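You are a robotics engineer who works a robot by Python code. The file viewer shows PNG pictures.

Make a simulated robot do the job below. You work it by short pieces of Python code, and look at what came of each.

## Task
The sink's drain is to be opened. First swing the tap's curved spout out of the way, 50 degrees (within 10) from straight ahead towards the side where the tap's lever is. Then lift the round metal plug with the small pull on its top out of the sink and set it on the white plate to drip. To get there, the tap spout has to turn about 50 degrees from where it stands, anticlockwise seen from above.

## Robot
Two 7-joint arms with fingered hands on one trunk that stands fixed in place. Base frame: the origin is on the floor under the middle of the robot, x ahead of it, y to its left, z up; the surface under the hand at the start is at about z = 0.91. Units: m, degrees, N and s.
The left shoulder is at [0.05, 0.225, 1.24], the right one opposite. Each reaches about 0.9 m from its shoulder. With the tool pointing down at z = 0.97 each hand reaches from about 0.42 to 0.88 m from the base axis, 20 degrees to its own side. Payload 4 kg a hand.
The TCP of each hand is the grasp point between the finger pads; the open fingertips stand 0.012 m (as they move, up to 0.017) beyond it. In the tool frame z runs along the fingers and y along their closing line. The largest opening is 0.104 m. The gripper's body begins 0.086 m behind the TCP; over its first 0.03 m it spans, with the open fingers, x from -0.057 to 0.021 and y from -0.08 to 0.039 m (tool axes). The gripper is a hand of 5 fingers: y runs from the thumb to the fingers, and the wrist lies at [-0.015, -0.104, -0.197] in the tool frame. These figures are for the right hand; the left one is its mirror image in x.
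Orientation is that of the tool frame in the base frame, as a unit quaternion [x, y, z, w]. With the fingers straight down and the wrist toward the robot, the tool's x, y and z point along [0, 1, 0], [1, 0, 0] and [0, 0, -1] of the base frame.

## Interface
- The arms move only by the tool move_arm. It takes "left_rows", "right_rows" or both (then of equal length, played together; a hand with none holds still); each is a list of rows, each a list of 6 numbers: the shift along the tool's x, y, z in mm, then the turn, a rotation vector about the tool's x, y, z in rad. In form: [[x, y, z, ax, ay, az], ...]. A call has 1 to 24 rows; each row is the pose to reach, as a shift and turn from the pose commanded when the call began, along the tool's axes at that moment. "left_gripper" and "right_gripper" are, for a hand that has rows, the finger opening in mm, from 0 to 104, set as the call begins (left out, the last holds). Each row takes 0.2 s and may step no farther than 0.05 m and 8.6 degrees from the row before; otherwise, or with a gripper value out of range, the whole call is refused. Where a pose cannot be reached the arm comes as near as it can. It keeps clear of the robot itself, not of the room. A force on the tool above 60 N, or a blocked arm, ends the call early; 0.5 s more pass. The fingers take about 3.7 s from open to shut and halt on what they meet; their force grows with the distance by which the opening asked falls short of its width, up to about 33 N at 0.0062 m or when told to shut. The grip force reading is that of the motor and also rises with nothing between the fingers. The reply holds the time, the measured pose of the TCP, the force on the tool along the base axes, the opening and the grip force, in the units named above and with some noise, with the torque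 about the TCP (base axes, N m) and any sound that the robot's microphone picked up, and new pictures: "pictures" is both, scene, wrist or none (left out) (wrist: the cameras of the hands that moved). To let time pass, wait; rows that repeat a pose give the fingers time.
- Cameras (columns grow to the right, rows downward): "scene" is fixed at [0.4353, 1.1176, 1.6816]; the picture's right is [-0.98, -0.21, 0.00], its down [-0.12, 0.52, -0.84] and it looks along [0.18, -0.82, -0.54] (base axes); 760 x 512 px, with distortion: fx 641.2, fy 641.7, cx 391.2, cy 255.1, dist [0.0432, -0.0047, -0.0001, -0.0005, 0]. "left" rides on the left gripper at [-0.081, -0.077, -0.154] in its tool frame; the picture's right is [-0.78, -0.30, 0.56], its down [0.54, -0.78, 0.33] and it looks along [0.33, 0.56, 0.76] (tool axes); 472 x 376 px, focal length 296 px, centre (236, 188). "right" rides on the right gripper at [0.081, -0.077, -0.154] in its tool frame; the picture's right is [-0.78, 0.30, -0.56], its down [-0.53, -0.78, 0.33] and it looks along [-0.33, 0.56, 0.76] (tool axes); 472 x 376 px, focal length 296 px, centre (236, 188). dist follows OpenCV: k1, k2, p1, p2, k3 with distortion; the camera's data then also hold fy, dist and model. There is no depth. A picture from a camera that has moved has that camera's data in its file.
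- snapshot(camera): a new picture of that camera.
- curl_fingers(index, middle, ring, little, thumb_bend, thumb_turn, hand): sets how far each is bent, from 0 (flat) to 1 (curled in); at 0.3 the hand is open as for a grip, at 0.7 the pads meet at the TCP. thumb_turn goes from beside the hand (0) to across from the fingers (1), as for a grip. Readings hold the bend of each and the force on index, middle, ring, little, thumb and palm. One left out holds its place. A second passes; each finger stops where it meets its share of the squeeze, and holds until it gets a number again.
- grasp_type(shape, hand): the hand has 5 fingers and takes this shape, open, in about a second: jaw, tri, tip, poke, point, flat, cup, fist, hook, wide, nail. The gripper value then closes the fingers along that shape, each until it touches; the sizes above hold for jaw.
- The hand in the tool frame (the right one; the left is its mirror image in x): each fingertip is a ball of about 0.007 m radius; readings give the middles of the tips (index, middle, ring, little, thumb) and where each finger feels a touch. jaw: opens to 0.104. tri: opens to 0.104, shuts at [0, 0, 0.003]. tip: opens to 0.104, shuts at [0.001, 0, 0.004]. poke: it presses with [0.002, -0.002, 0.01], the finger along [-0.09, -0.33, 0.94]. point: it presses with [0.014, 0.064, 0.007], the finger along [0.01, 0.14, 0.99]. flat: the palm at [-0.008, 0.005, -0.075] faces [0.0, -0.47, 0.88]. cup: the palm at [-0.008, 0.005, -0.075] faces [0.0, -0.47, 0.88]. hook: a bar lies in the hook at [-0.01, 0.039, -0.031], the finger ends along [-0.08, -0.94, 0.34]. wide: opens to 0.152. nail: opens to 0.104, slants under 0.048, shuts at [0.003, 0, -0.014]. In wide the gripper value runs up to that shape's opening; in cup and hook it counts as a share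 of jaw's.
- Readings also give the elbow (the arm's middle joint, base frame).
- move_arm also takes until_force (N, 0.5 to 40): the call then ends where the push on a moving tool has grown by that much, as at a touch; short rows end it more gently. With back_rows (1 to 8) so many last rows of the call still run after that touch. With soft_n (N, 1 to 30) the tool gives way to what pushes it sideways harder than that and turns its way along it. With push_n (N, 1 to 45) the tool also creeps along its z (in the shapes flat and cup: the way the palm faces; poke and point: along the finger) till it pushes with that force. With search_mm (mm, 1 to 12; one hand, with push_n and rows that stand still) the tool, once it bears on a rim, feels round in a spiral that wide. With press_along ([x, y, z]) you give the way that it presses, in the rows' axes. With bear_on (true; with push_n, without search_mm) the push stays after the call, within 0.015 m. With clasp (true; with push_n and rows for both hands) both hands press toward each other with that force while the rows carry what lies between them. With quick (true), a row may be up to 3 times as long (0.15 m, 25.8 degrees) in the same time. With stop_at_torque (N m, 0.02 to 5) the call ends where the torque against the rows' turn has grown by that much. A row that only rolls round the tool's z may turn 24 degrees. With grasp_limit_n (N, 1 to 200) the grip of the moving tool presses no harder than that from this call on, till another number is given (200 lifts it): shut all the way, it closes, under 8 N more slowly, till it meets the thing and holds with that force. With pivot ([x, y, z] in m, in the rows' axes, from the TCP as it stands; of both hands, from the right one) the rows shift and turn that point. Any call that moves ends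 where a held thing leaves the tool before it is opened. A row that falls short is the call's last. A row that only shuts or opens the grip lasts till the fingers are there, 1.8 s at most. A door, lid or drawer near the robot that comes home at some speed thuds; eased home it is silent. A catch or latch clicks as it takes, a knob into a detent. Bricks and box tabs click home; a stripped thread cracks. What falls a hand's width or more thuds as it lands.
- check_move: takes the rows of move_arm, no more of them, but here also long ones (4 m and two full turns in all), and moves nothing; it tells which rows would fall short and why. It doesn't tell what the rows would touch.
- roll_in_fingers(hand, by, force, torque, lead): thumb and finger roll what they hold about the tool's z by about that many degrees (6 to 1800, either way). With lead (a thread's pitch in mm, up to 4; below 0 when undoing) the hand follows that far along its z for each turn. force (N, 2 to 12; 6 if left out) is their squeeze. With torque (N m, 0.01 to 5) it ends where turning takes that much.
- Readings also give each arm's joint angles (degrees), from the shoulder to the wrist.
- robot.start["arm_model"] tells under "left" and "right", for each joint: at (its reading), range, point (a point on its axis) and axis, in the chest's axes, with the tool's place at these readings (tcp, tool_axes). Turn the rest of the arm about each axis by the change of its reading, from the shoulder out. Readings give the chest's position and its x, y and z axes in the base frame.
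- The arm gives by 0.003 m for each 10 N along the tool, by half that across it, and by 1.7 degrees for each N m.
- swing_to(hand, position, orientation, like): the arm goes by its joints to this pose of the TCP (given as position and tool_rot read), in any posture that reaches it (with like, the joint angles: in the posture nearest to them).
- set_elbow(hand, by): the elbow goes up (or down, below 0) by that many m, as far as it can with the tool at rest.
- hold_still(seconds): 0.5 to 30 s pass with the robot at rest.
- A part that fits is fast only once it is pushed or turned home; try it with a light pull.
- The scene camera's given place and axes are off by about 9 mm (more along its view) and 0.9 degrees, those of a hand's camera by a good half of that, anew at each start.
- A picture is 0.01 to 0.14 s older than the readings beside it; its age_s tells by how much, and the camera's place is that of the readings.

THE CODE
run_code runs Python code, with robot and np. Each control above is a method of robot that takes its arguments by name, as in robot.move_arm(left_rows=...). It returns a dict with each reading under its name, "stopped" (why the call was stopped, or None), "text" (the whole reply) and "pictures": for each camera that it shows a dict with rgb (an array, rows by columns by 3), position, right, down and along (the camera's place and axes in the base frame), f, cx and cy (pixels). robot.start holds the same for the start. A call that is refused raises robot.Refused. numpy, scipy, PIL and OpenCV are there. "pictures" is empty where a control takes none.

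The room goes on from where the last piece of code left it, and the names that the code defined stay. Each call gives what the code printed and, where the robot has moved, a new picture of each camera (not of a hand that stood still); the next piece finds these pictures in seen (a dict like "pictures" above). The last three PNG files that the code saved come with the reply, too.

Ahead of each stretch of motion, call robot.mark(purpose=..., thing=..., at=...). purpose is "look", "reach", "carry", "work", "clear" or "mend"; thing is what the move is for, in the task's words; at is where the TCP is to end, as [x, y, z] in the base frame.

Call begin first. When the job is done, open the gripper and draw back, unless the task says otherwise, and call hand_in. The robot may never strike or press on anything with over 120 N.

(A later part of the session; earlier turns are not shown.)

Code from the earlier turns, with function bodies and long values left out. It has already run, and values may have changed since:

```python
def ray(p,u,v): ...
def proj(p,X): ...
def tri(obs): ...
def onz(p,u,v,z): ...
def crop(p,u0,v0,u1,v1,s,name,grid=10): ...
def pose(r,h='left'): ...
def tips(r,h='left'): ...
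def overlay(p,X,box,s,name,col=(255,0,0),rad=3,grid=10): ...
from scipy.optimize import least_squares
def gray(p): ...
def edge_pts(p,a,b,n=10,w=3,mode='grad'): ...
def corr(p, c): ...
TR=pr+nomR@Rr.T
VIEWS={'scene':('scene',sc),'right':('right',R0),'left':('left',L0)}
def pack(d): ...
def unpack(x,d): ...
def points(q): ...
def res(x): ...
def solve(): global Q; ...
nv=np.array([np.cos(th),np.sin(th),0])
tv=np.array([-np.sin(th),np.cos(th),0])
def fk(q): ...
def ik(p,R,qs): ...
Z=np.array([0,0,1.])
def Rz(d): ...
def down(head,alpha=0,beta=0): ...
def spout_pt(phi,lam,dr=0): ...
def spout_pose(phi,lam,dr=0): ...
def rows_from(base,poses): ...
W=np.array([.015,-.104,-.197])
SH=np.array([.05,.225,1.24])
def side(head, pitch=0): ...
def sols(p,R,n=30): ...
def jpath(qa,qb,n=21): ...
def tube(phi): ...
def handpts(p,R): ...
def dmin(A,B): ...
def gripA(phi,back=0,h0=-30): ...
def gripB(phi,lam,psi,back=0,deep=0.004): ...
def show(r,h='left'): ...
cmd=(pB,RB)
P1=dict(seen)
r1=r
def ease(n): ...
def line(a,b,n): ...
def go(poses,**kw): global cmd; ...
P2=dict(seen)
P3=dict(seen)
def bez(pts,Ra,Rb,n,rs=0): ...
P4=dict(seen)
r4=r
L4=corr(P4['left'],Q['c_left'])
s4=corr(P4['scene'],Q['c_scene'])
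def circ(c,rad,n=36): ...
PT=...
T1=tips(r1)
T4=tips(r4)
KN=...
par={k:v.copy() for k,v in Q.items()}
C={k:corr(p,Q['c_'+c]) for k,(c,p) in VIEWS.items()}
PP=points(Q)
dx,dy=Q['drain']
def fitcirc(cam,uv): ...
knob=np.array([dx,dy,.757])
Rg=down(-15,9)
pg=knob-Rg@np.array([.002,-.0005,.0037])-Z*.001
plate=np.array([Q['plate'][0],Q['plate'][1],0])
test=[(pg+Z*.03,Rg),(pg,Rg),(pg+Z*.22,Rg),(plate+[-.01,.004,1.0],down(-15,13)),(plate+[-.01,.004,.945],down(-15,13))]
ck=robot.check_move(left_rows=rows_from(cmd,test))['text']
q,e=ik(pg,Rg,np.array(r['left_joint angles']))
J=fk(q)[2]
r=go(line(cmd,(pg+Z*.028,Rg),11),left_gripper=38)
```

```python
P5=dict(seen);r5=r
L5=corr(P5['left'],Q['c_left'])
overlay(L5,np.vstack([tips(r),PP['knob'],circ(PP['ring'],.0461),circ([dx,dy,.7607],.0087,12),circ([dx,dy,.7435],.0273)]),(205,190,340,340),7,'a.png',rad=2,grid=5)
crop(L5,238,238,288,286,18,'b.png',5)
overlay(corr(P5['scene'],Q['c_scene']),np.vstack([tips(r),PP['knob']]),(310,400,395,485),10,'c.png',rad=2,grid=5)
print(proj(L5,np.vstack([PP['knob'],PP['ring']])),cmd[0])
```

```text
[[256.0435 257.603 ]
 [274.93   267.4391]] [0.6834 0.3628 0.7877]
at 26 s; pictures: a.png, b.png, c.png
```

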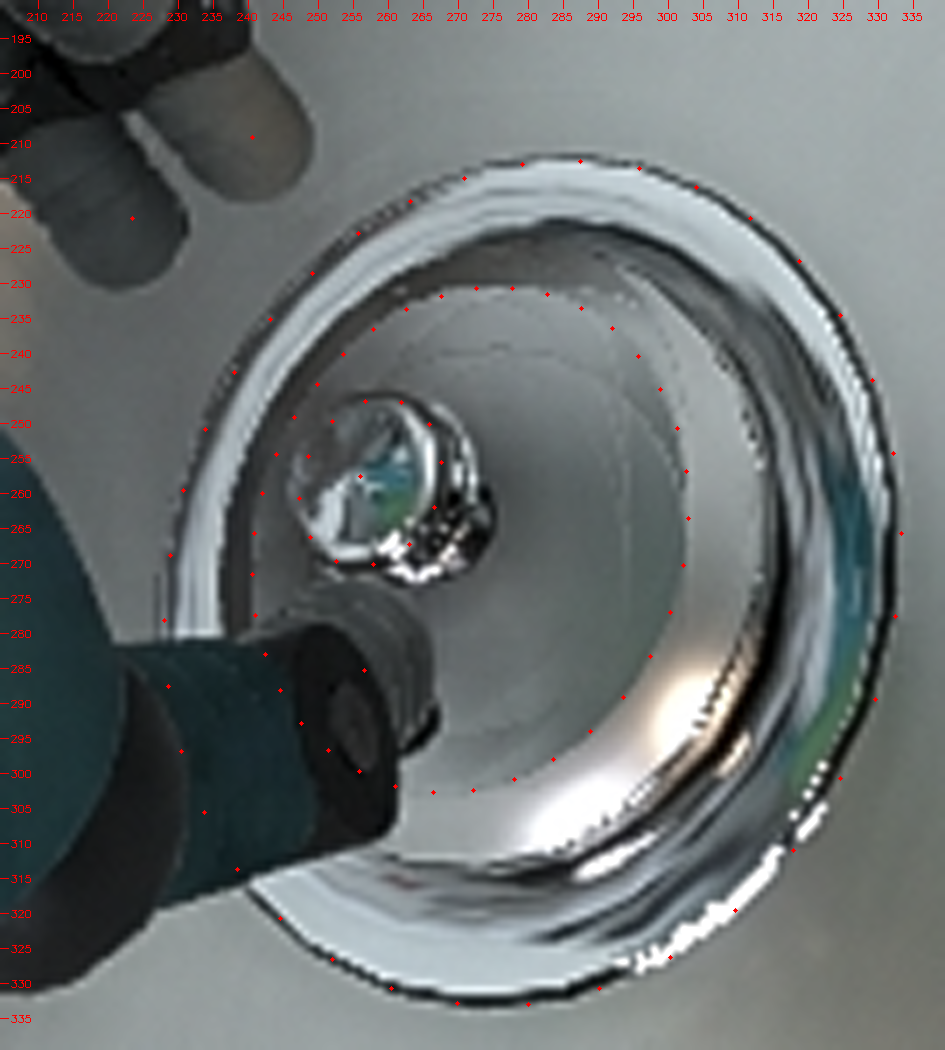

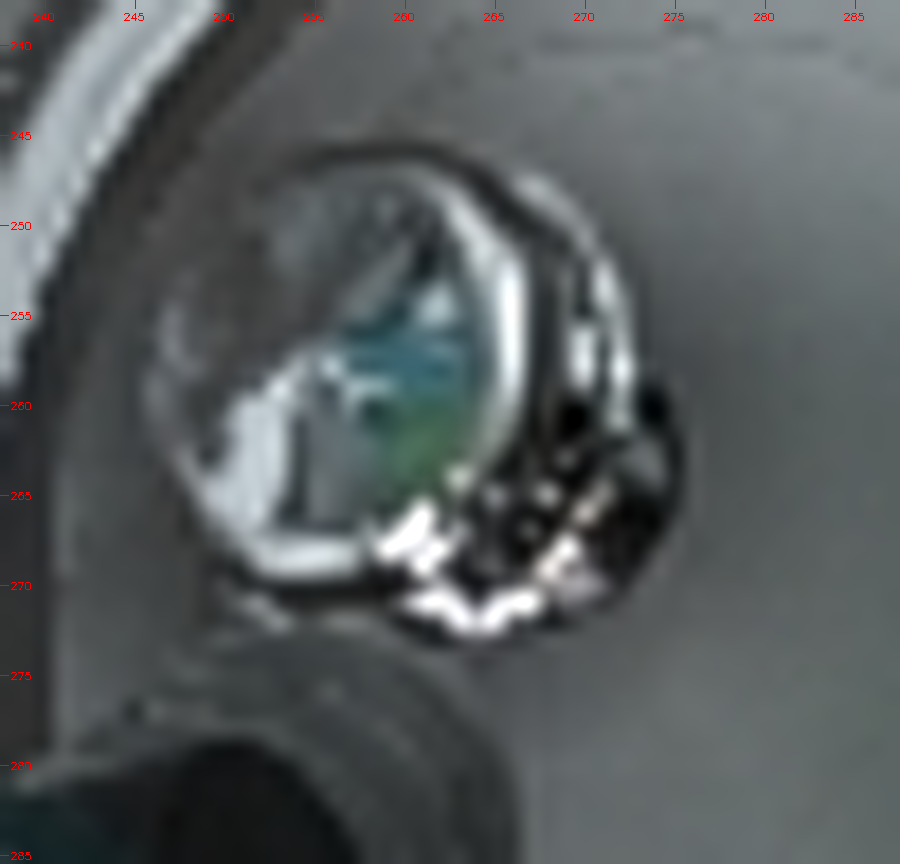

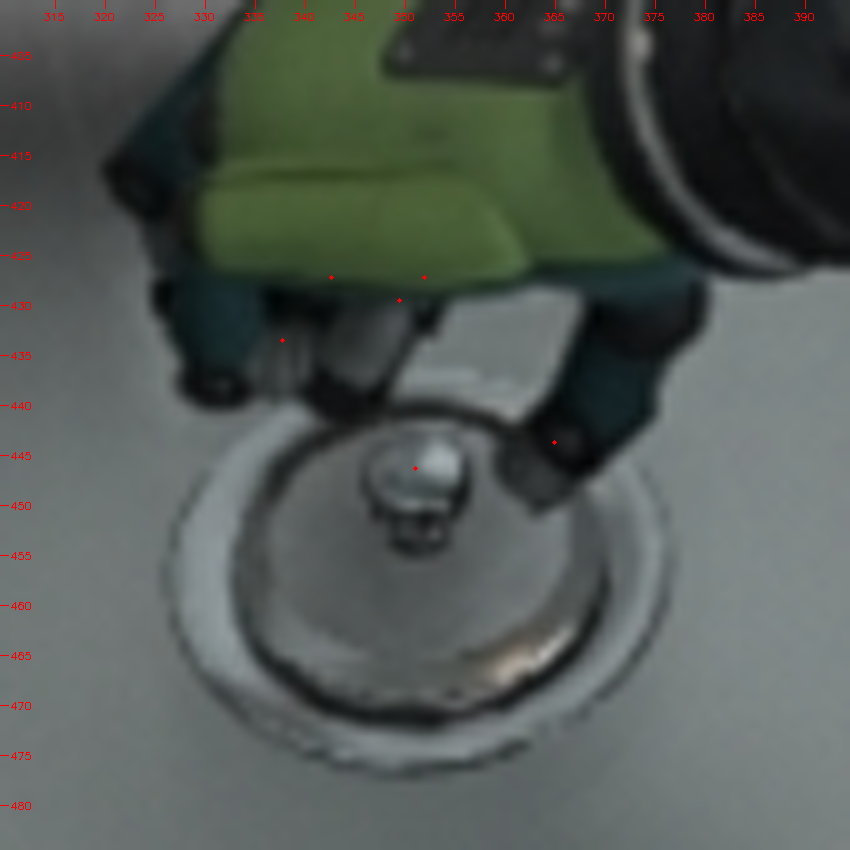

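```python
pg=knob-Rg@np.array([-.0004,.0003,.0035])-Z*.0015
print(pg)
robot.mark(purpose='reach',thing="round metal plug",at=pg.tolist())
r=go(line(cmd,(pg,Rg),7),until_force=3);show(r)
print(tips(r)-knob)
```

```text
[0.6833 0.3653 0.7589]
stopped stopped in row 7 (left hand): the force on the tool changed by as much as was asked; the commanded pose now lies on the row's line, as far along as the tool got t 28.4
  position [0.6834, 0.3644, 0.7634]
  tool_rot [0.79, 0.608, 0.048, 0.061]
  ft_force [-0.7, -0.5, 2.3]
  torque [-0.01, 0.07, -0.02]
  grip_width 0.0375
  gripper_force 0.0
  finger forces [0.0, 0.0, 0.2, 0.0, 2.3, 0.1]
  fingertips [[-0.0086, 0.0258, 0.0034], [0.0077, 0.0261, 0.0042], [0.025, -0.0068, -0.0557], [0.0357, -0.0076, -0.0617], [-0.0003, -0.0275, 0.003]]
  joint angles [67.1, 44.3, -105.5, 56.2, 101.4, -8.9, -9.0]
  elbow [0.2909, 0.4551, 1.1305]
  ["left joints allow a turn about the tool's z of: [0.0, 0.0]", "stopped in row 7 (left hand): the force on the tool changed by as much as was asked; the commanded pose now lies on the row's line, as far along as the tool got"]
[[ 0.0224 -0.0152  0.007 ]
 [ 0.027   0.0004  0.0063]
 [-0.009   0.0277  0.0604]
 [-0.0079  0.0385  0.0662]
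 [-0.0265  0.0063 -0.0008]]
at 28 s; pictures: scene, left
```

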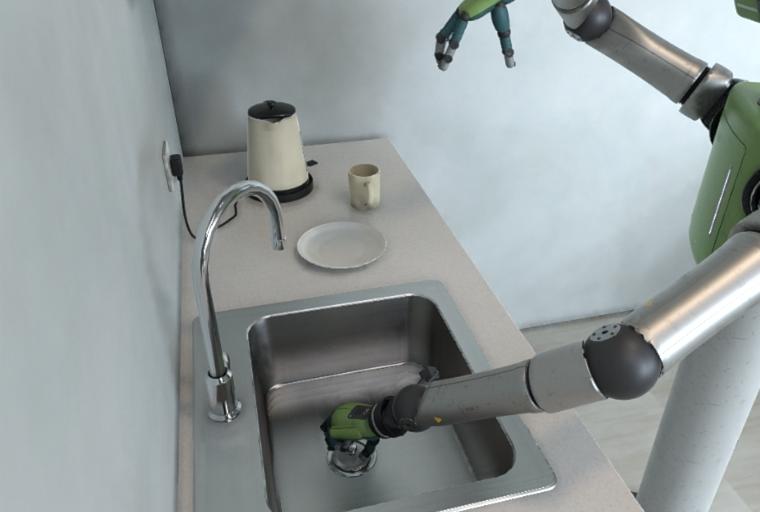

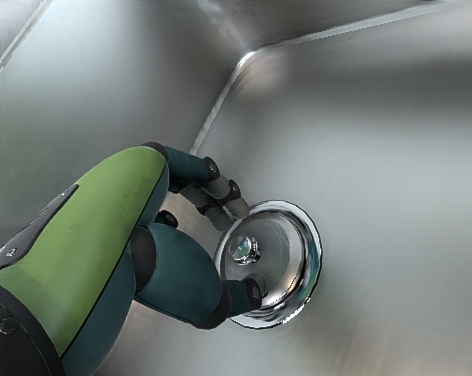

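```python
print(r['text'])
P6=dict(seen);r6=r
L6=corr(P6['left'],Q['c_left'])
overlay(L6,np.vstack([tips(r),PP['knob'],circ(PP['ring'],.0461),circ([dx,dy,.7607],.0087,12),circ([dx,dy,.7435],.0273)]),(195,180,335,335),7,'a.png',rad=2,grid=5)
overlay(corr(P6['scene'],Q['c_scene']),np.vstack([tips(r),PP['knob']]),(310,400,395,485),10,'c.png',rad=2,grid=5)
print(proj(L6,np.vstack([PP['knob'],PP['ring']])))
```

```text
time_s: 28.4
left_position: [0.6834, 0.3644, 0.7634]
left_tool_rot: [0.79, 0.608, 0.048, 0.061]
left_ft_force: [-0.7, -0.5, 2.3]
left_torque: [-0.01, 0.07, -0.02]
left_grip_width: 0.0375
left_gripper_force: 0.0
left_shape: tri
left_bend: [0.55, 0.56, 0.95, 0.96, 0.56, 1.0]
left_finger forces: [0.0, 0.0, 0.2, 0.0, 2.3, 0.1]
left_fingertips: [[-0.0086, 0.0258, 0.0034], [0.0077, 0.0261, 0.0042], [0.025, -0.0068, -0.0557], [0.0357, -0.0076, -0.0617], [-0.0003, -0.0275, 0.003]]
left_touch: [-, -, -, -, [-0.0044, -0.0305, 0.0123]]
left_joint angles: [67.1, 44.3, -105.5, 56.2, 101.4, -8.9, -9.0]
left_elbow: [0.2909, 0.4551, 1.1305]
right_position: [0.5456, 0.0007, 1.3656]
right_tool_rot: [0.583, 0.812, 0.0, 0.0]
right_ft_force: [-0.2, 0.6, 0.5]
right_torque: [0.02, 0.01, -0.01]
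right_grip_width: 0.1036
right_gripper_force: 0.1
right_shape: jaw
right_bend: [0.3, 0.3, 0.3, 0.3, 0.3, 0.97]
right_finger forces: [0.1, 0.0, 0.1, 0.0, 0.1, 0.0]
right_fingertips: [[0.0068, 0.0584, 0.0031], [-0.0105, 0.059, 0.0046], [-0.0285, 0.0588, 0.0005], [-0.0429, 0.0572, -0.0199], [0.0003, -0.0587, 0.0022]]
right_joint angles: [114.0, 17.2, -67.4, 80.7, -98.8, 97.1, -134.6]
right_elbow: [0.3553, -0.3116, 1.3878]
left joints allow a turn about the tool's z of: [0.0, 0.0]
chest position: [-0.0003, 0.0004, 1.2404]
chest axes: [[1.0, 0.0, 0.0001], [0.0, 1.0, 0.0], [-0.0001, 0.0, 1.0]]
stopped in row 7 (left hand): the force on the tool changed by as much as was asked; the commanded pose now lies on the row's line, as far along as the tool got
[[238.3647 247.2015]
 [260.2194 258.6801]]
at 28 s; pictures: a.png, c.png
```

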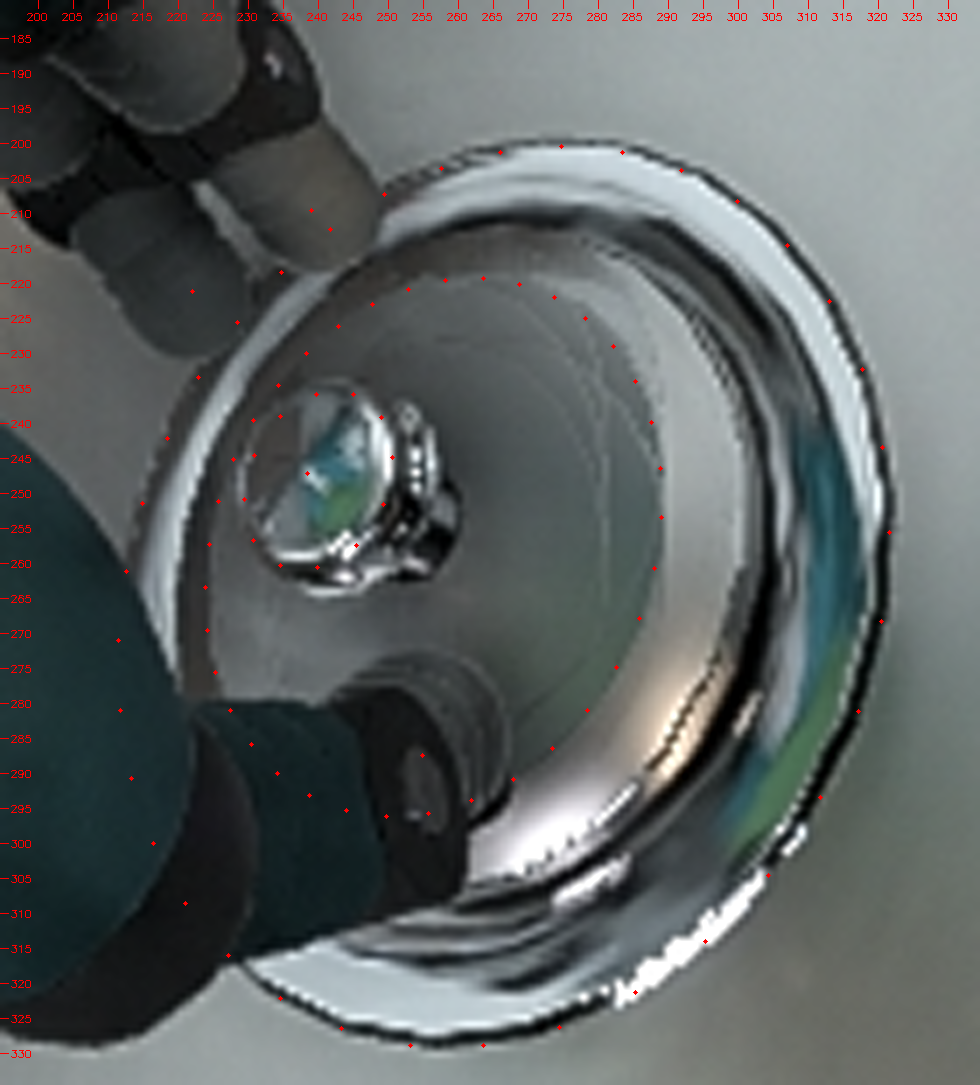

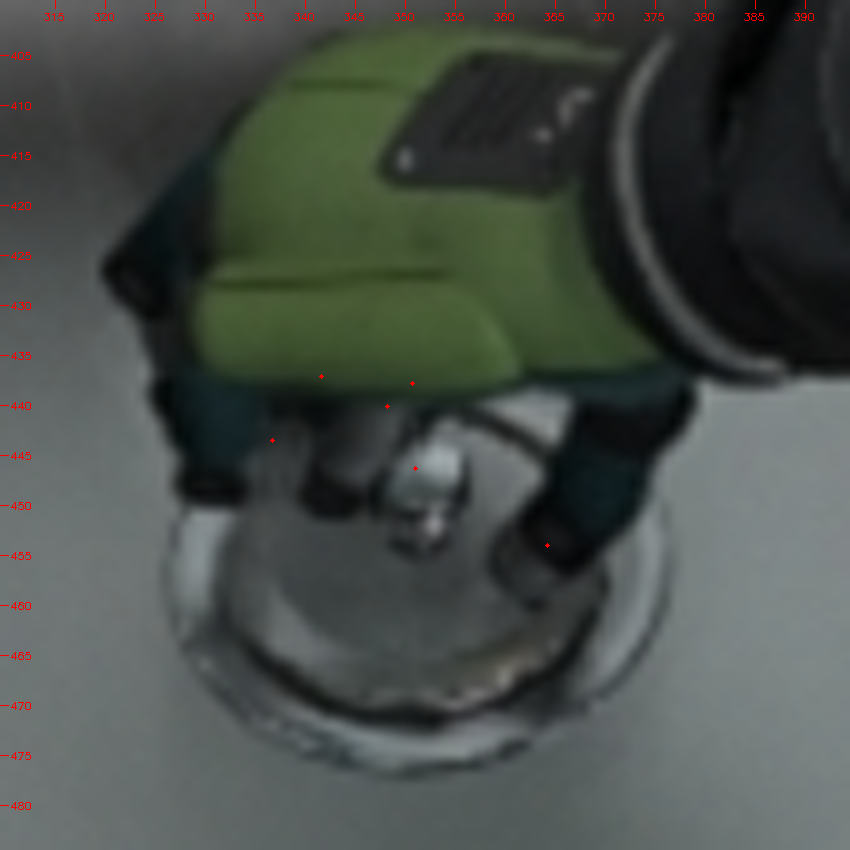

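```python
cmd=(np.array([.6833,.365,.7630]),Rg)
Rg2=down(-15,3);pg2=np.array([.6838,.3652,.7606])
robot.mark(purpose='reach',thing="round metal plug",at=pg2.tolist())
def show2(r):
    show(r);print('  touch',r.get('left_touch'))
r=go(line(cmd,(pg2,Rg2),4),left_gripper=26);show2(r)
print(tips(r))
if r['stopped'] is None and max(r['left_finger forces'])<4:
    r=go([cmd],left_gripper=0,grasp_limit_n=14);show2(r);print(tips(r))
```

```text
stopped None t 29.6
  position [0.6833, 0.3654, 0.7608]
  tool_rot [0.792, 0.61, 0.015, 0.021]
  ft_force [-0.2, -0.9, -0.4]
  torque [-0.01, 0.01, 0.0]
  grip_width 0.0241
  gripper_force 0.2
  finger forces [0.0, 0.0, 0.1, 0.0, 0.0, 0.1]
  fingertips [[-0.0091, 0.0198, 0.0045], [0.009, 0.0195, 0.0043], [0.0251, -0.0068, -0.0552], [0.036, -0.0081, -0.0637], [0.0, -0.0212, 0.0027]]
  joint angles [68.0, 41.9, -105.0, 52.5, 102.8, -16.7, -10.2]
  elbow [0.3025, 0.4455, 1.1323]
  ["left joints allow a turn about the tool's z of: [0.0, 0.0]"]
  touch None
[[0.7003 0.3515 0.7573]
 [0.7046 0.3691 0.7575]
 [0.6804 0.3922 0.8155]
 [0.6815 0.4032 0.8239]
 [0.663  0.3708 0.757 ]]
stopped None t 30.9
  position [0.6832, 0.3652, 0.7604]
  tool_rot [0.792, 0.609, 0.015, 0.021]
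  ft_force [0.7, 0.5, -0.4]
  torque [0.03, 0.01, 0.01]
  grip_width 0.0153
  gripper_force 14.5
  finger forces [7.2, 6.2, 0.1, 0.1, 11.7, 0.0]
  fingertips [[-0.0078, 0.0141, 0.0036], [0.0091, 0.0131, 0.0033], [0.0251, -0.0074, -0.0597], [0.036, -0.0078, -0.0666], [-0.0003, -0.0123, 0.0018]]
  joint angles [68.0, 41.9, -105.0, 52.5, 102.8, -16.7, -10.2]
  elbow [0.3025, 0.4455, 1.1323]
  ["left joints allow a turn about the tool's z of: [0.0, 0.0]"]
  touch [[-0.0057, 0.0122, 0.0031], [0.0083, 0.01, 0.002], None, None, [0.0003, -0.0085, 0.0018]]
[[0.695  0.354  0.7575]
 [0.6983 0.3706 0.7578]
 [0.6796 0.3923 0.8196]
 [0.6816 0.403  0.8264]
 [0.6713 0.368  0.758 ]]
at 31 s; pictures: scene, left
```

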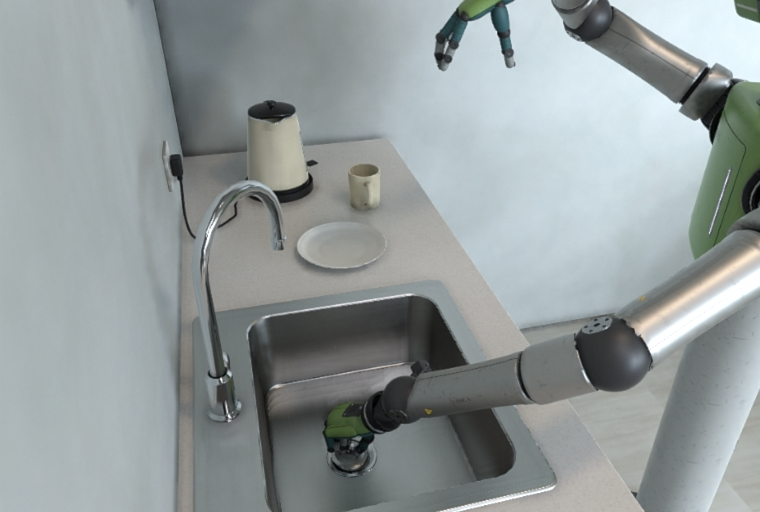

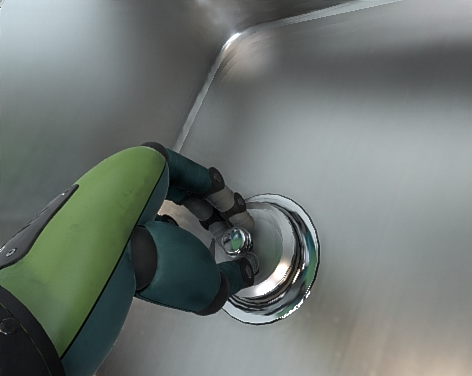

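```python
P7=dict(seen);r7=r
robot.mark(purpose='carry',thing="round metal plug",at=(pg2+Z*.06).tolist())
r=go([(pg2+Z*h/1000,Rg2) for h in (1.5,4,7,11,16,22,29,37,45,53,60)]);show2(r)
```

```text
stopped None t 33.5
  position [0.6833, 0.3654, 0.8224]
  tool_rot [0.793, 0.609, 0.017, 0.022]
  ft_force [-0.3, -0.4, -1.3]
  torque [-0.02, -0.03, -0.01]
  grip_width 0.0142
  gripper_force 14.5
  finger forces [6.3, 6.0, 0.1, 0.0, 13.0, 0.0]
  fingertips [[-0.0093, 0.0121, 0.0033], [0.0091, 0.0131, 0.0033], [0.025, -0.0046, -0.0648], [0.0364, -0.0061, -0.0702], [0.0009, -0.0121, 0.0023]]
  joint angles [77.7, 46.6, -111.2, 62.4, 95.5, -19.3, 1.7]
  elbow [0.2984, 0.4693, 1.182]
  ["left joints allow a turn about the tool's z of: [0.0, 0.0]"]
  touch [[-0.0065, 0.0114, 0.002], [0.0079, 0.0102, 0.0018], None, None, [0.0012, -0.0095, 0.0019]]
at 34 s; pictures: scene, left
```

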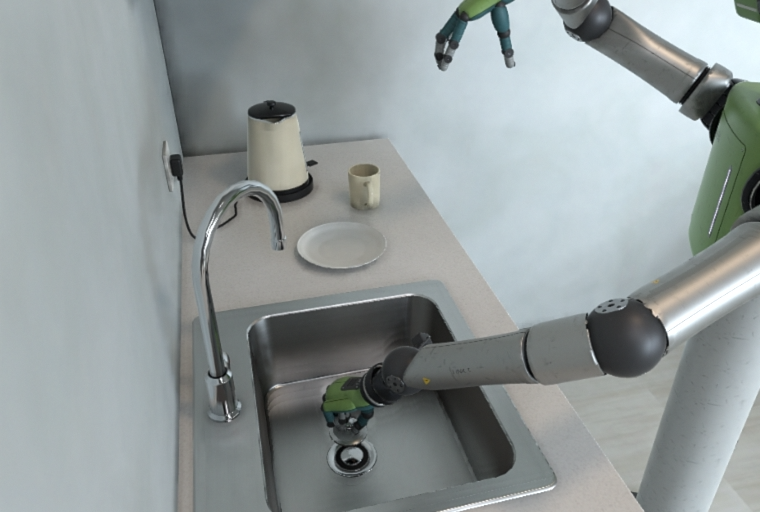

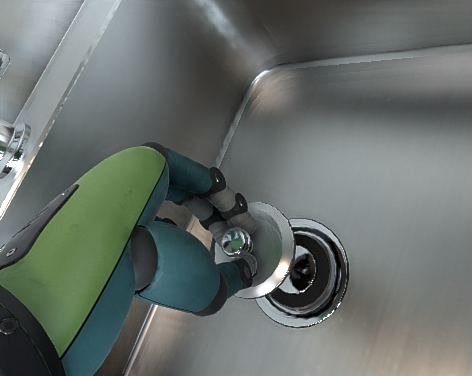

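```python
P8=dict(seen);r8=r
C['L2']=corr(P2['left'],Q['c_left'])
rim={'scene':[(296.3,245),(386.5,243),(343,221.3),(343,268),(310,261.7),(375,259),(375,230),(310,228.5)],
     'right':[(202,175),(244.3,220),(212,257.5),(169.8,211),(230,186),(235,247.5),(186,246)],
     'L1':[(353.5,52),(375,82),(400,72),(420,49),(434,10),(362,13),(358,72)]}
g=lambda x:[(np.linalg.norm(onz(C[c],u,v,x[2])[:2]-x[:2])-x[3]) for c in rim for u,v in rim[c]]
ff=least_squares(g,[.82,-.048,.927,.1],x_scale=.01);print(ff.x,np.abs(ff.fun).max())
plate=np.r_[ff.x[:2],0]
overlay(C['right'],np.vstack([circ(ff.x[:3],ff.x[3]),circ(plate+Z*.913,.055,18)]),(160,165,255,265),8,'a.png',rad=2)
overlay(C['L1'],np.vstack([circ(ff.x[:3],ff.x[3]),circ(plate+Z*.913,.055,18)]),(340,0,450,95),8,'b.png',rad=2)
crop(P8['scene'],310,385,395,485,10,'c.png',5)
u=plate-SH;u[2]=0;print(np.linalg.norm(u),np.degrees(np.arctan2(u[1],u[0])));u/=np.linalg.norm(u)
for off in (.012,.02):
  for al in (6,8,10,12):
    Rp=down(-13,al);pp=plate-u*off
    t=[(pg2+Z*.24,Rg2),(pp+Z*1.0,Rp),(pp+Z*.955,Rp),(pp+Z*.94,Rp)]
    print(off,al,round(np.linalg.norm(pp+Z*.945+Rp@W-SH),4),robot.check_move(left_rows=rows_from(cmd,t))['text'].split('\n')[0])
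```

```text
[ 0.8227 -0.0507  0.9284  0.1006] 0.00641947212176204
0.8204135152534291 -19.63394104434862
0.012 6 0.6923 left hand would fall short: row 2, 3, 4 (row 2: the arm is stretched; short by 0.007 m and 0.0 degrees; no clear posture reaches the last pose from here)
0.012 8 0.6867 left hand would fall short: row 3, 4 (row 3: the arm is stretched; short by 0.019 m and 0.0 degrees; no clear posture reaches the last pose from here)
0.012 10 0.6814 every row is in reach
0.012 12 0.6764 every row is in reach
0.02 6 0.6844 left hand would fall short: row 4 (row 4: the arm is stretched; short by 0.014 m and 0.0 degrees; no clear posture reaches the last pose from here; it does with the tool turned by [-7.0, -29.0, 0.0] degrees about the base axes)
0.02 8 0.6789 every row is in reach
0.02 10 0.6736 every row is in reach
0.02 12 0.6685 every row is in reach
at 34 s; pictures: scene, a.png, b.png, c.png
```

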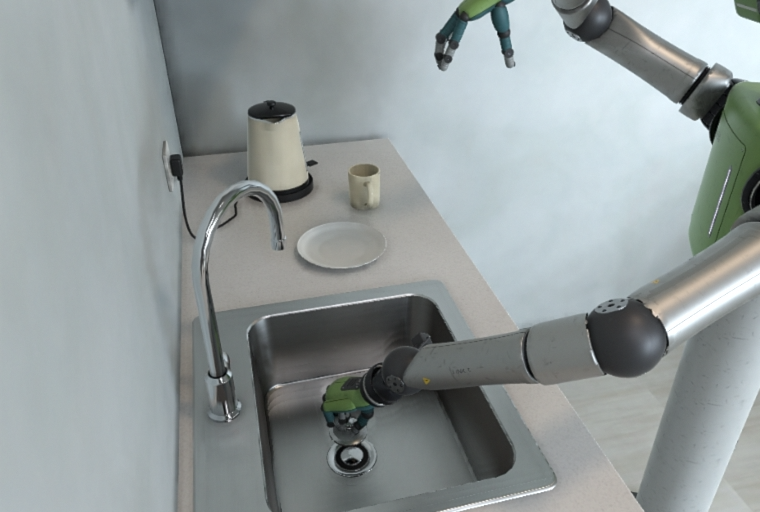

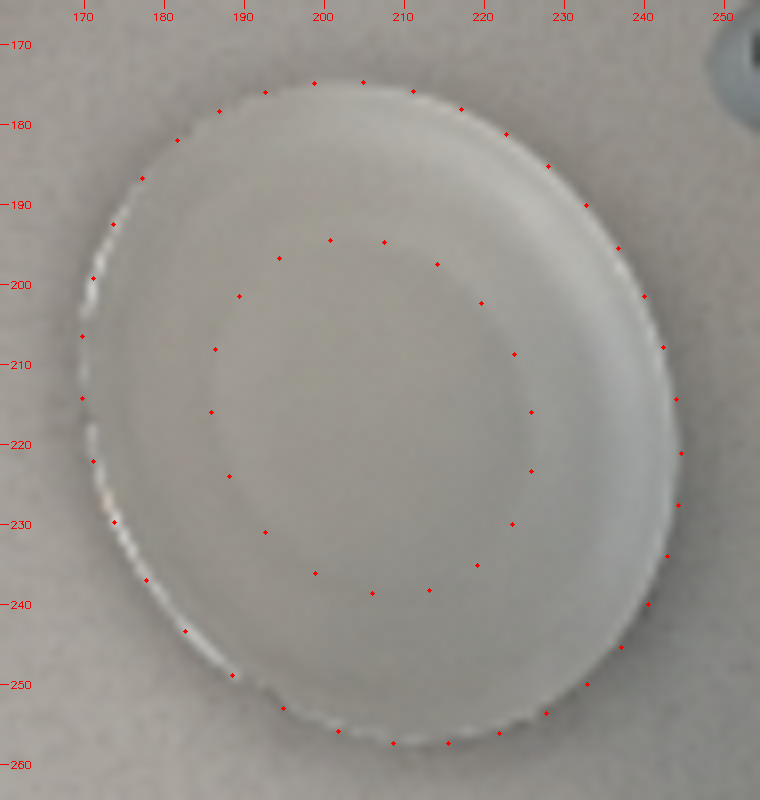

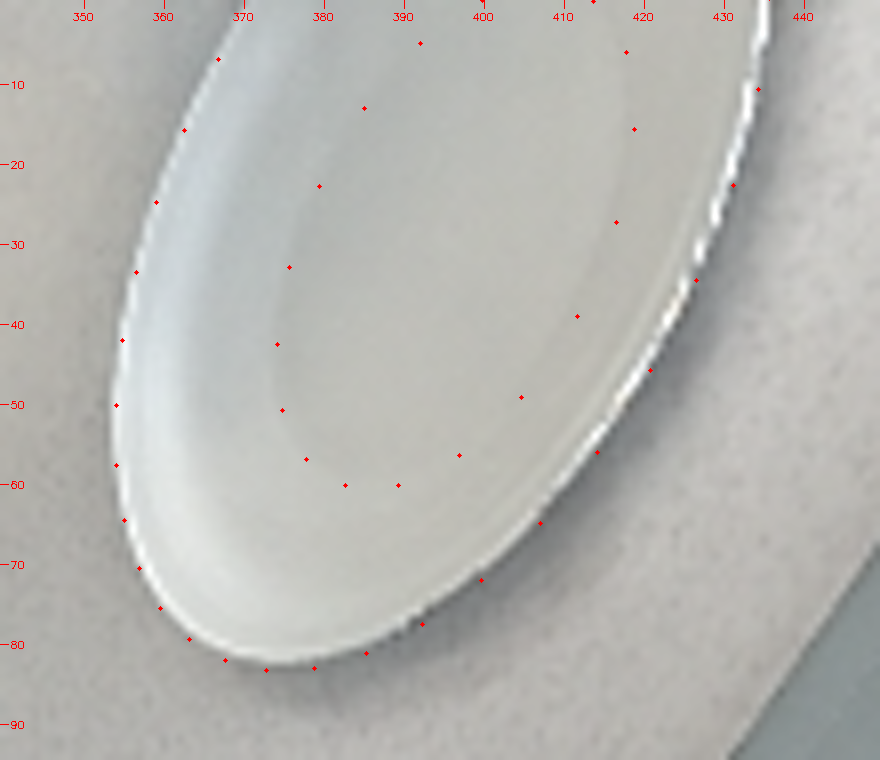

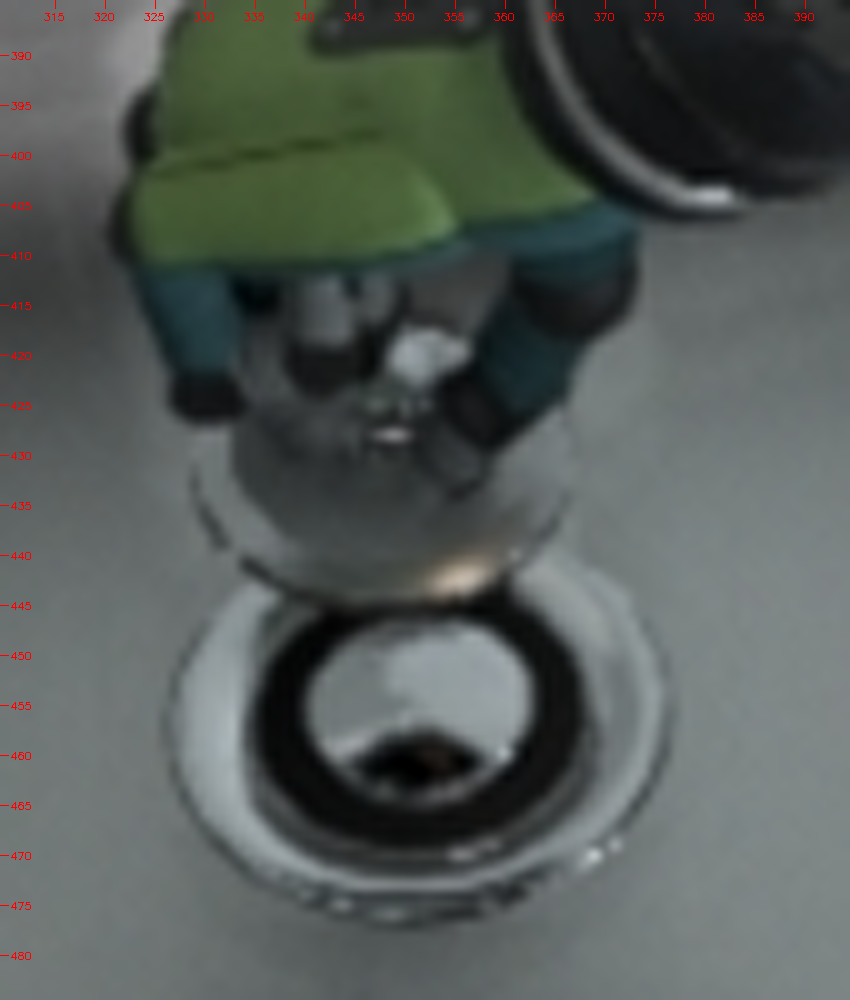

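```python
Rp=down(-13,10);pp=plate-u*.02
end=pp+Z*.99
path=bez([cmd[0],[.684,.365,1.02],[.67,.24,1.03],[.75,.02,1.05],end],cmd[1],Rp,24,.2)
HB=np.array([[x,y,z] for x in(-.02,.017,.058) for y,z in((-.035,.02),(.035,.02),(.06,-.03),(-.055,-.03),(.06,-.07),(.035,-.1),(0,-.13),(-.05,-.18),(-.07,-.24))]+[[-.081,-.077,-.154]])
dd=[dmin(handpts(p,R),tube(50)) for p,R in path];print(min(dd),min(dmin(handpts(p,R),TR) for p,R in path))
print([(float(round((p-knob)@tv,2)),float(round(p[2],3))) for p,R in path])
ck=robot.check_move(left_rows=rows_from(cmd,path))['text'];print(ck)
assert ck.startswith('every row') and min(dd)>.055
robot.mark(purpose='carry',thing="round metal plug",at=(pp+Z*.945).tolist())
r=go(path);show2(r)
P9r=robot.snapshot(camera='right')['pictures']['right']
crop(P9r,110,130,270,290,6,'a.png')
```

```text
0.06424394705948996 0.1251138500828376
[(0.0, 0.834), (-0.0, 0.849), (-0.0, 0.867), (-0.01, 0.888), (-0.01, 0.909), (-0.02, 0.931), (-0.03, 0.952), (-0.05, 0.971), (-0.07, 0.987), (-0.09, 1.0), (-0.12, 1.01), (-0.15, 1.017), (-0.17, 1.022), (-0.2, 1.025), (-0.23, 1.026), (-0.26, 1.026), (-0.28, 1.025), (-0.31, 1.023), (-0.33, 1.02), (-0.36, 1.015), (-0.37, 1.01), (-0.39, 1.004), (-0.41, 0.997), (-0.42, 0.99)]
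every row is in reach
left fingertips at the last pose, as now bent (base frame): [[0.815, -0.056, 0.99], [0.819, -0.038, 0.99], [0.795, -0.016, 1.054], [0.795, -0.004, 1.058], [0.793, -0.04, 0.986]]
stopped None t 38.8
  position [0.8026, -0.044, 0.9899]
  tool_rot [0.781, 0.619, 0.051, 0.069]
  ft_force [1.3, 0.1, -1.0]
  torque [-0.01, 0.02, 0.01]
  grip_width 0.0149
  gripper_force 14.4
  finger forces [9.6, 8.7, 0.0, 0.0, 13.4, 0.0]
  fingertips [[-0.0085, 0.0129, 0.0028], [0.009, 0.0121, 0.0029], [0.025, -0.0046, -0.0648], [0.0364, -0.0061, -0.0702], [-0.0006, -0.0129, 0.0019]]
  joint angles [86.9, -4.7, -103.0, 31.3, 73.3, -39.1, 36.7]
  elbow [0.397, 0.1779, 1.2162]
  ["left joints allow a turn about the tool's z of: [10.0, -30.0]"]
  touch [[-0.0056, 0.0106, 0.0024], [0.0086, 0.0092, 0.003], None, None, [-0.0003, -0.0096, 0.0021]]
at 39 s; pictures: scene, left, a.png
```

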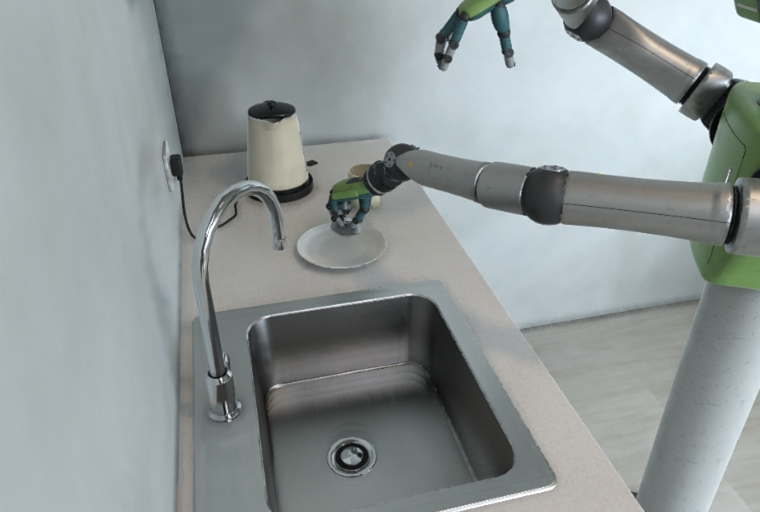

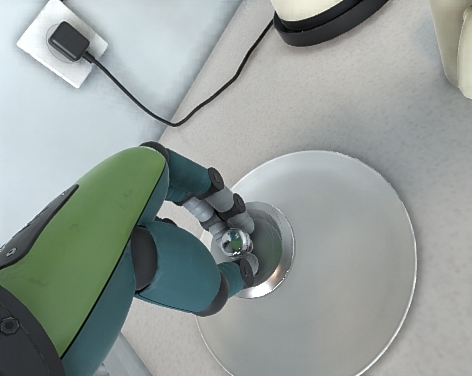

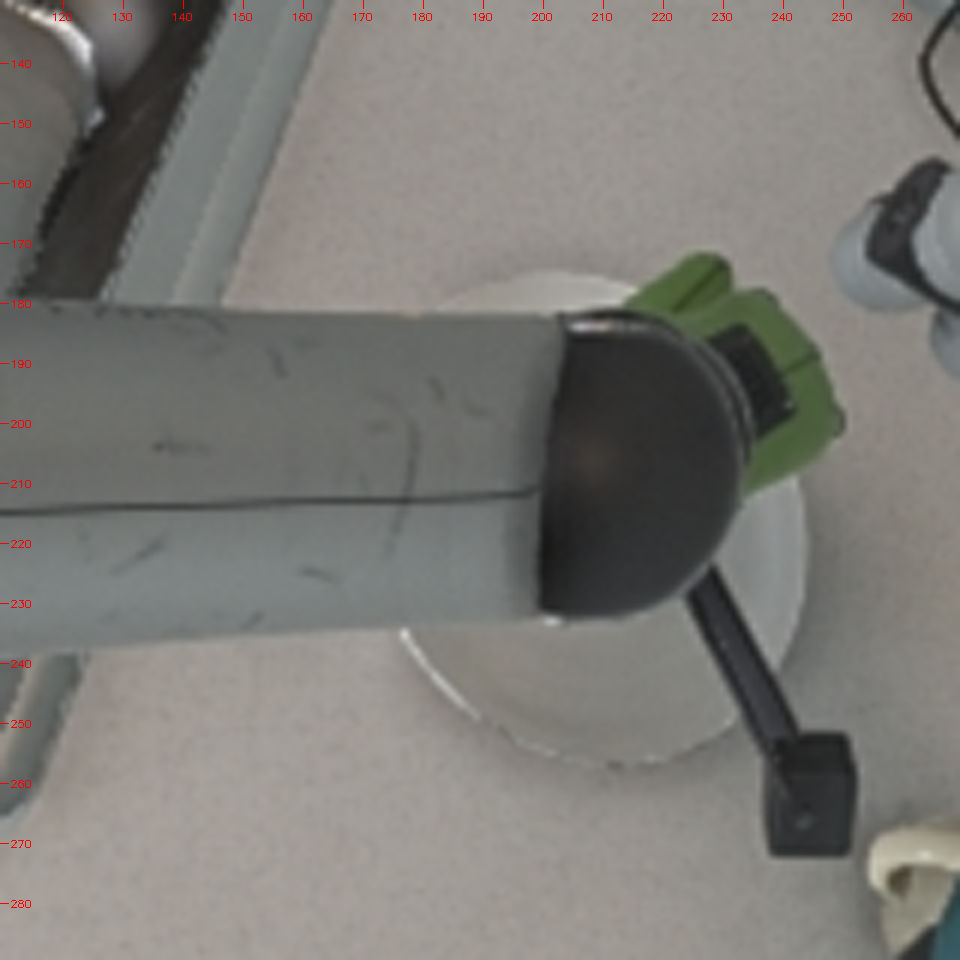

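```python
P9=dict(seen);r9=r
L9=corr(P9['left'],Q['c_left'])
overlay(L9,np.vstack([circ(ff.x[:3],ff.x[3]),circ(plate+Z*.913,.055,18),pp+Z*.913]),(180,130,430,376),4,'a.png',rad=2)
overlay(corr(P9['scene'],Q['c_scene']),np.vstack([pose(r)[0],pp+Z*.913]),(290,170,400,275),9,'b.png',rad=2,grid=5)
print('mug base',onz(C['scene'],365,201,.908),'cam at place',pp+Z*.94+Rp@[-.081,-.077,-.154])
m=onz(C['scene'],365,201,.908);o,d=ray(C['scene'],364,170.5);print('mug top',o+d*(m[1]-o[1])/d[1])
dn=[(pp+Z*z,Rp) for z in np.linspace(.985,.930,12)]
print(robot.check_move(left_rows=rows_from(cmd,dn))['text'])
```

```text
mug base [ 0.8323 -0.2964  0.908 ] cam at place [ 0.6857 -0.0998  1.0783]
mug top [ 0.8333 -0.2964  0.9943]
every row is in reach
left fingertips at the last pose, as now bent (base frame): [[0.815, -0.055, 0.93], [0.818, -0.038, 0.929], [0.795, -0.016, 0.994], [0.795, -0.004, 0.998], [0.792, -0.041, 0.926]]
at 39 s; pictures: scene, a.png, b.png
```

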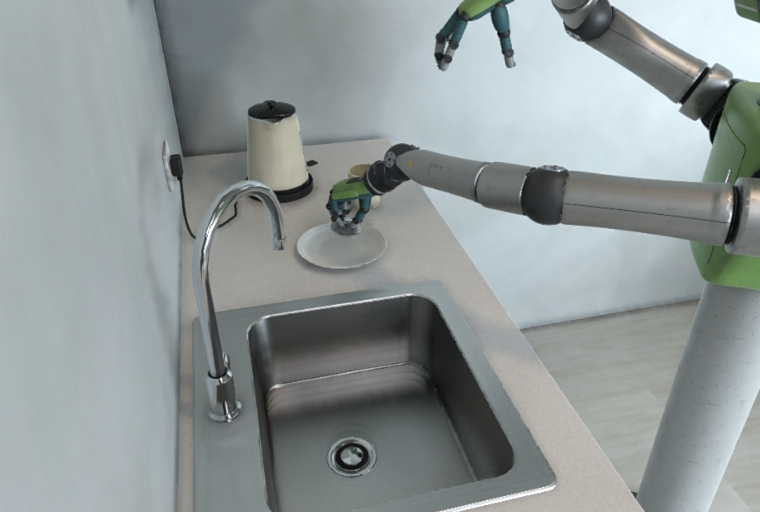

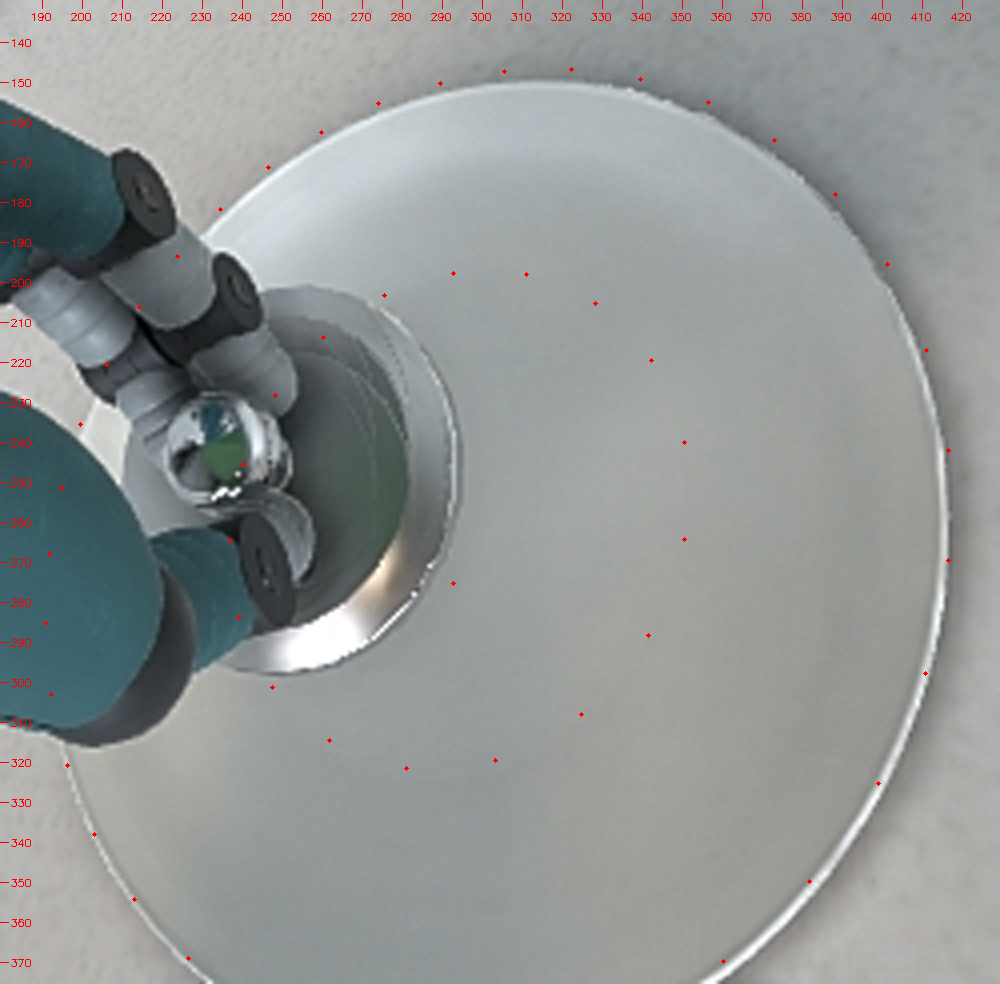

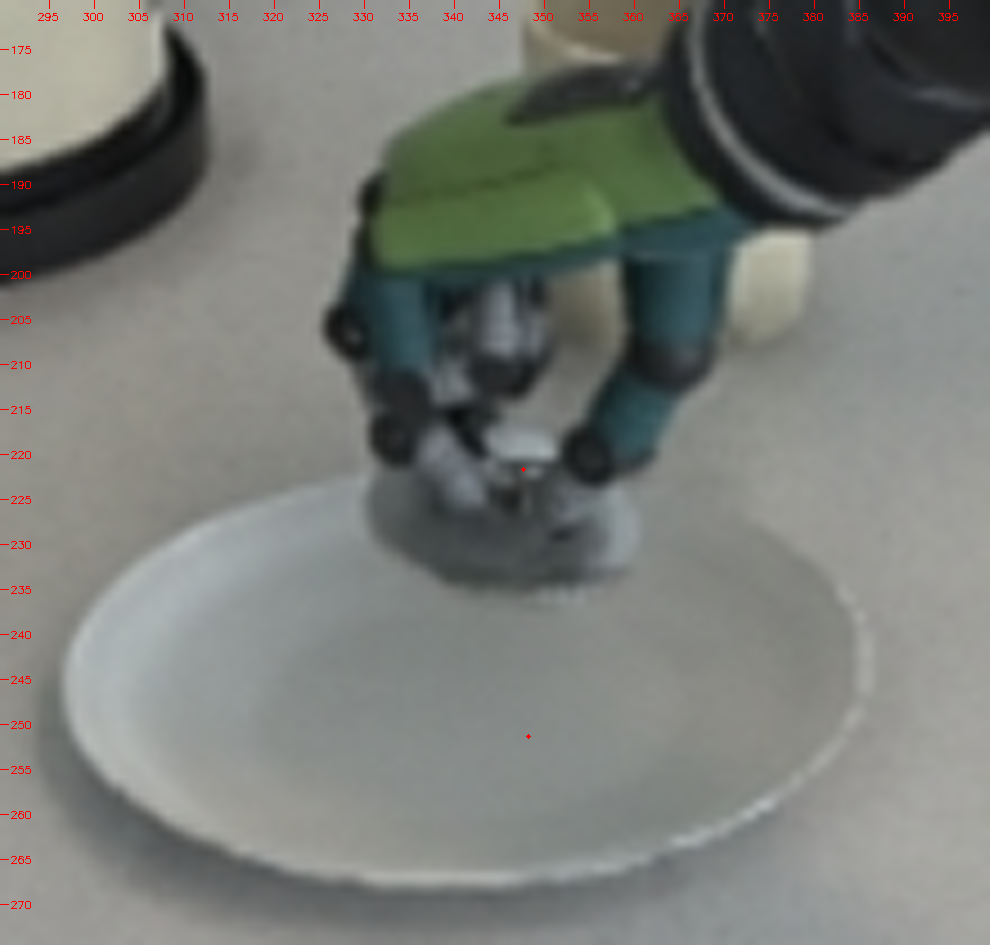

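```python
zs=[.986,.981,.976,.971,.966,.962,.959,.956,.953,.950,.947,.944,.941,.938,.935,.932]
robot.mark(purpose='carry',thing="round metal plug",at=(pp+Z*.945).tolist())
r=go([(pp+Z*z,Rp) for z in zs],until_force=2.5);show2(r)
crop(robot.snapshot(camera='scene')['pictures']['scene'],290,180,400,275,9,'a.png',5)
```

```text
stopped stopped in row 16 (left hand): the force on the tool changed by as much as was asked; the commanded pose now lies on the row's line, as far along as the tool got t 42.4
  position [0.8045, -0.0441, 0.9403]
  tool_rot [0.781, 0.619, 0.052, 0.068]
  ft_force [-0.2, -0.5, 1.8]
  torque [0.01, 0.03, 0.03]
  grip_width 0.0142
  gripper_force 14.9
  finger forces [9.6, 9.0, 0.1, 0.0, 14.2, 0.1]
  fingertips [[-0.0085, 0.0129, 0.0028], [0.0092, 0.013, 0.0026], [0.025, -0.0046, -0.0648], [0.0364, -0.0061, -0.0702], [0.0013, -0.0122, 0.0016]]
  joint angles [79.7, -7.9, -94.4, 23.5, 65.4, -36.4, 32.2]
  elbow [0.388, 0.1581, 1.1764]
  ["left joints allow a turn about the tool's z of: [10.0, -20.0]", "stopped in row 16 (left hand): the force on the tool changed by as much as was asked; the commanded pose now lies on the row's line, as far along as the tool got"]
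  touch [[-0.0068, 0.0116, 0.0022], [0.0089, 0.0101, 0.0041], None, None, [0.0002, -0.0096, 0.0028]]
at 42 s; pictures: scene, left, a.png
```

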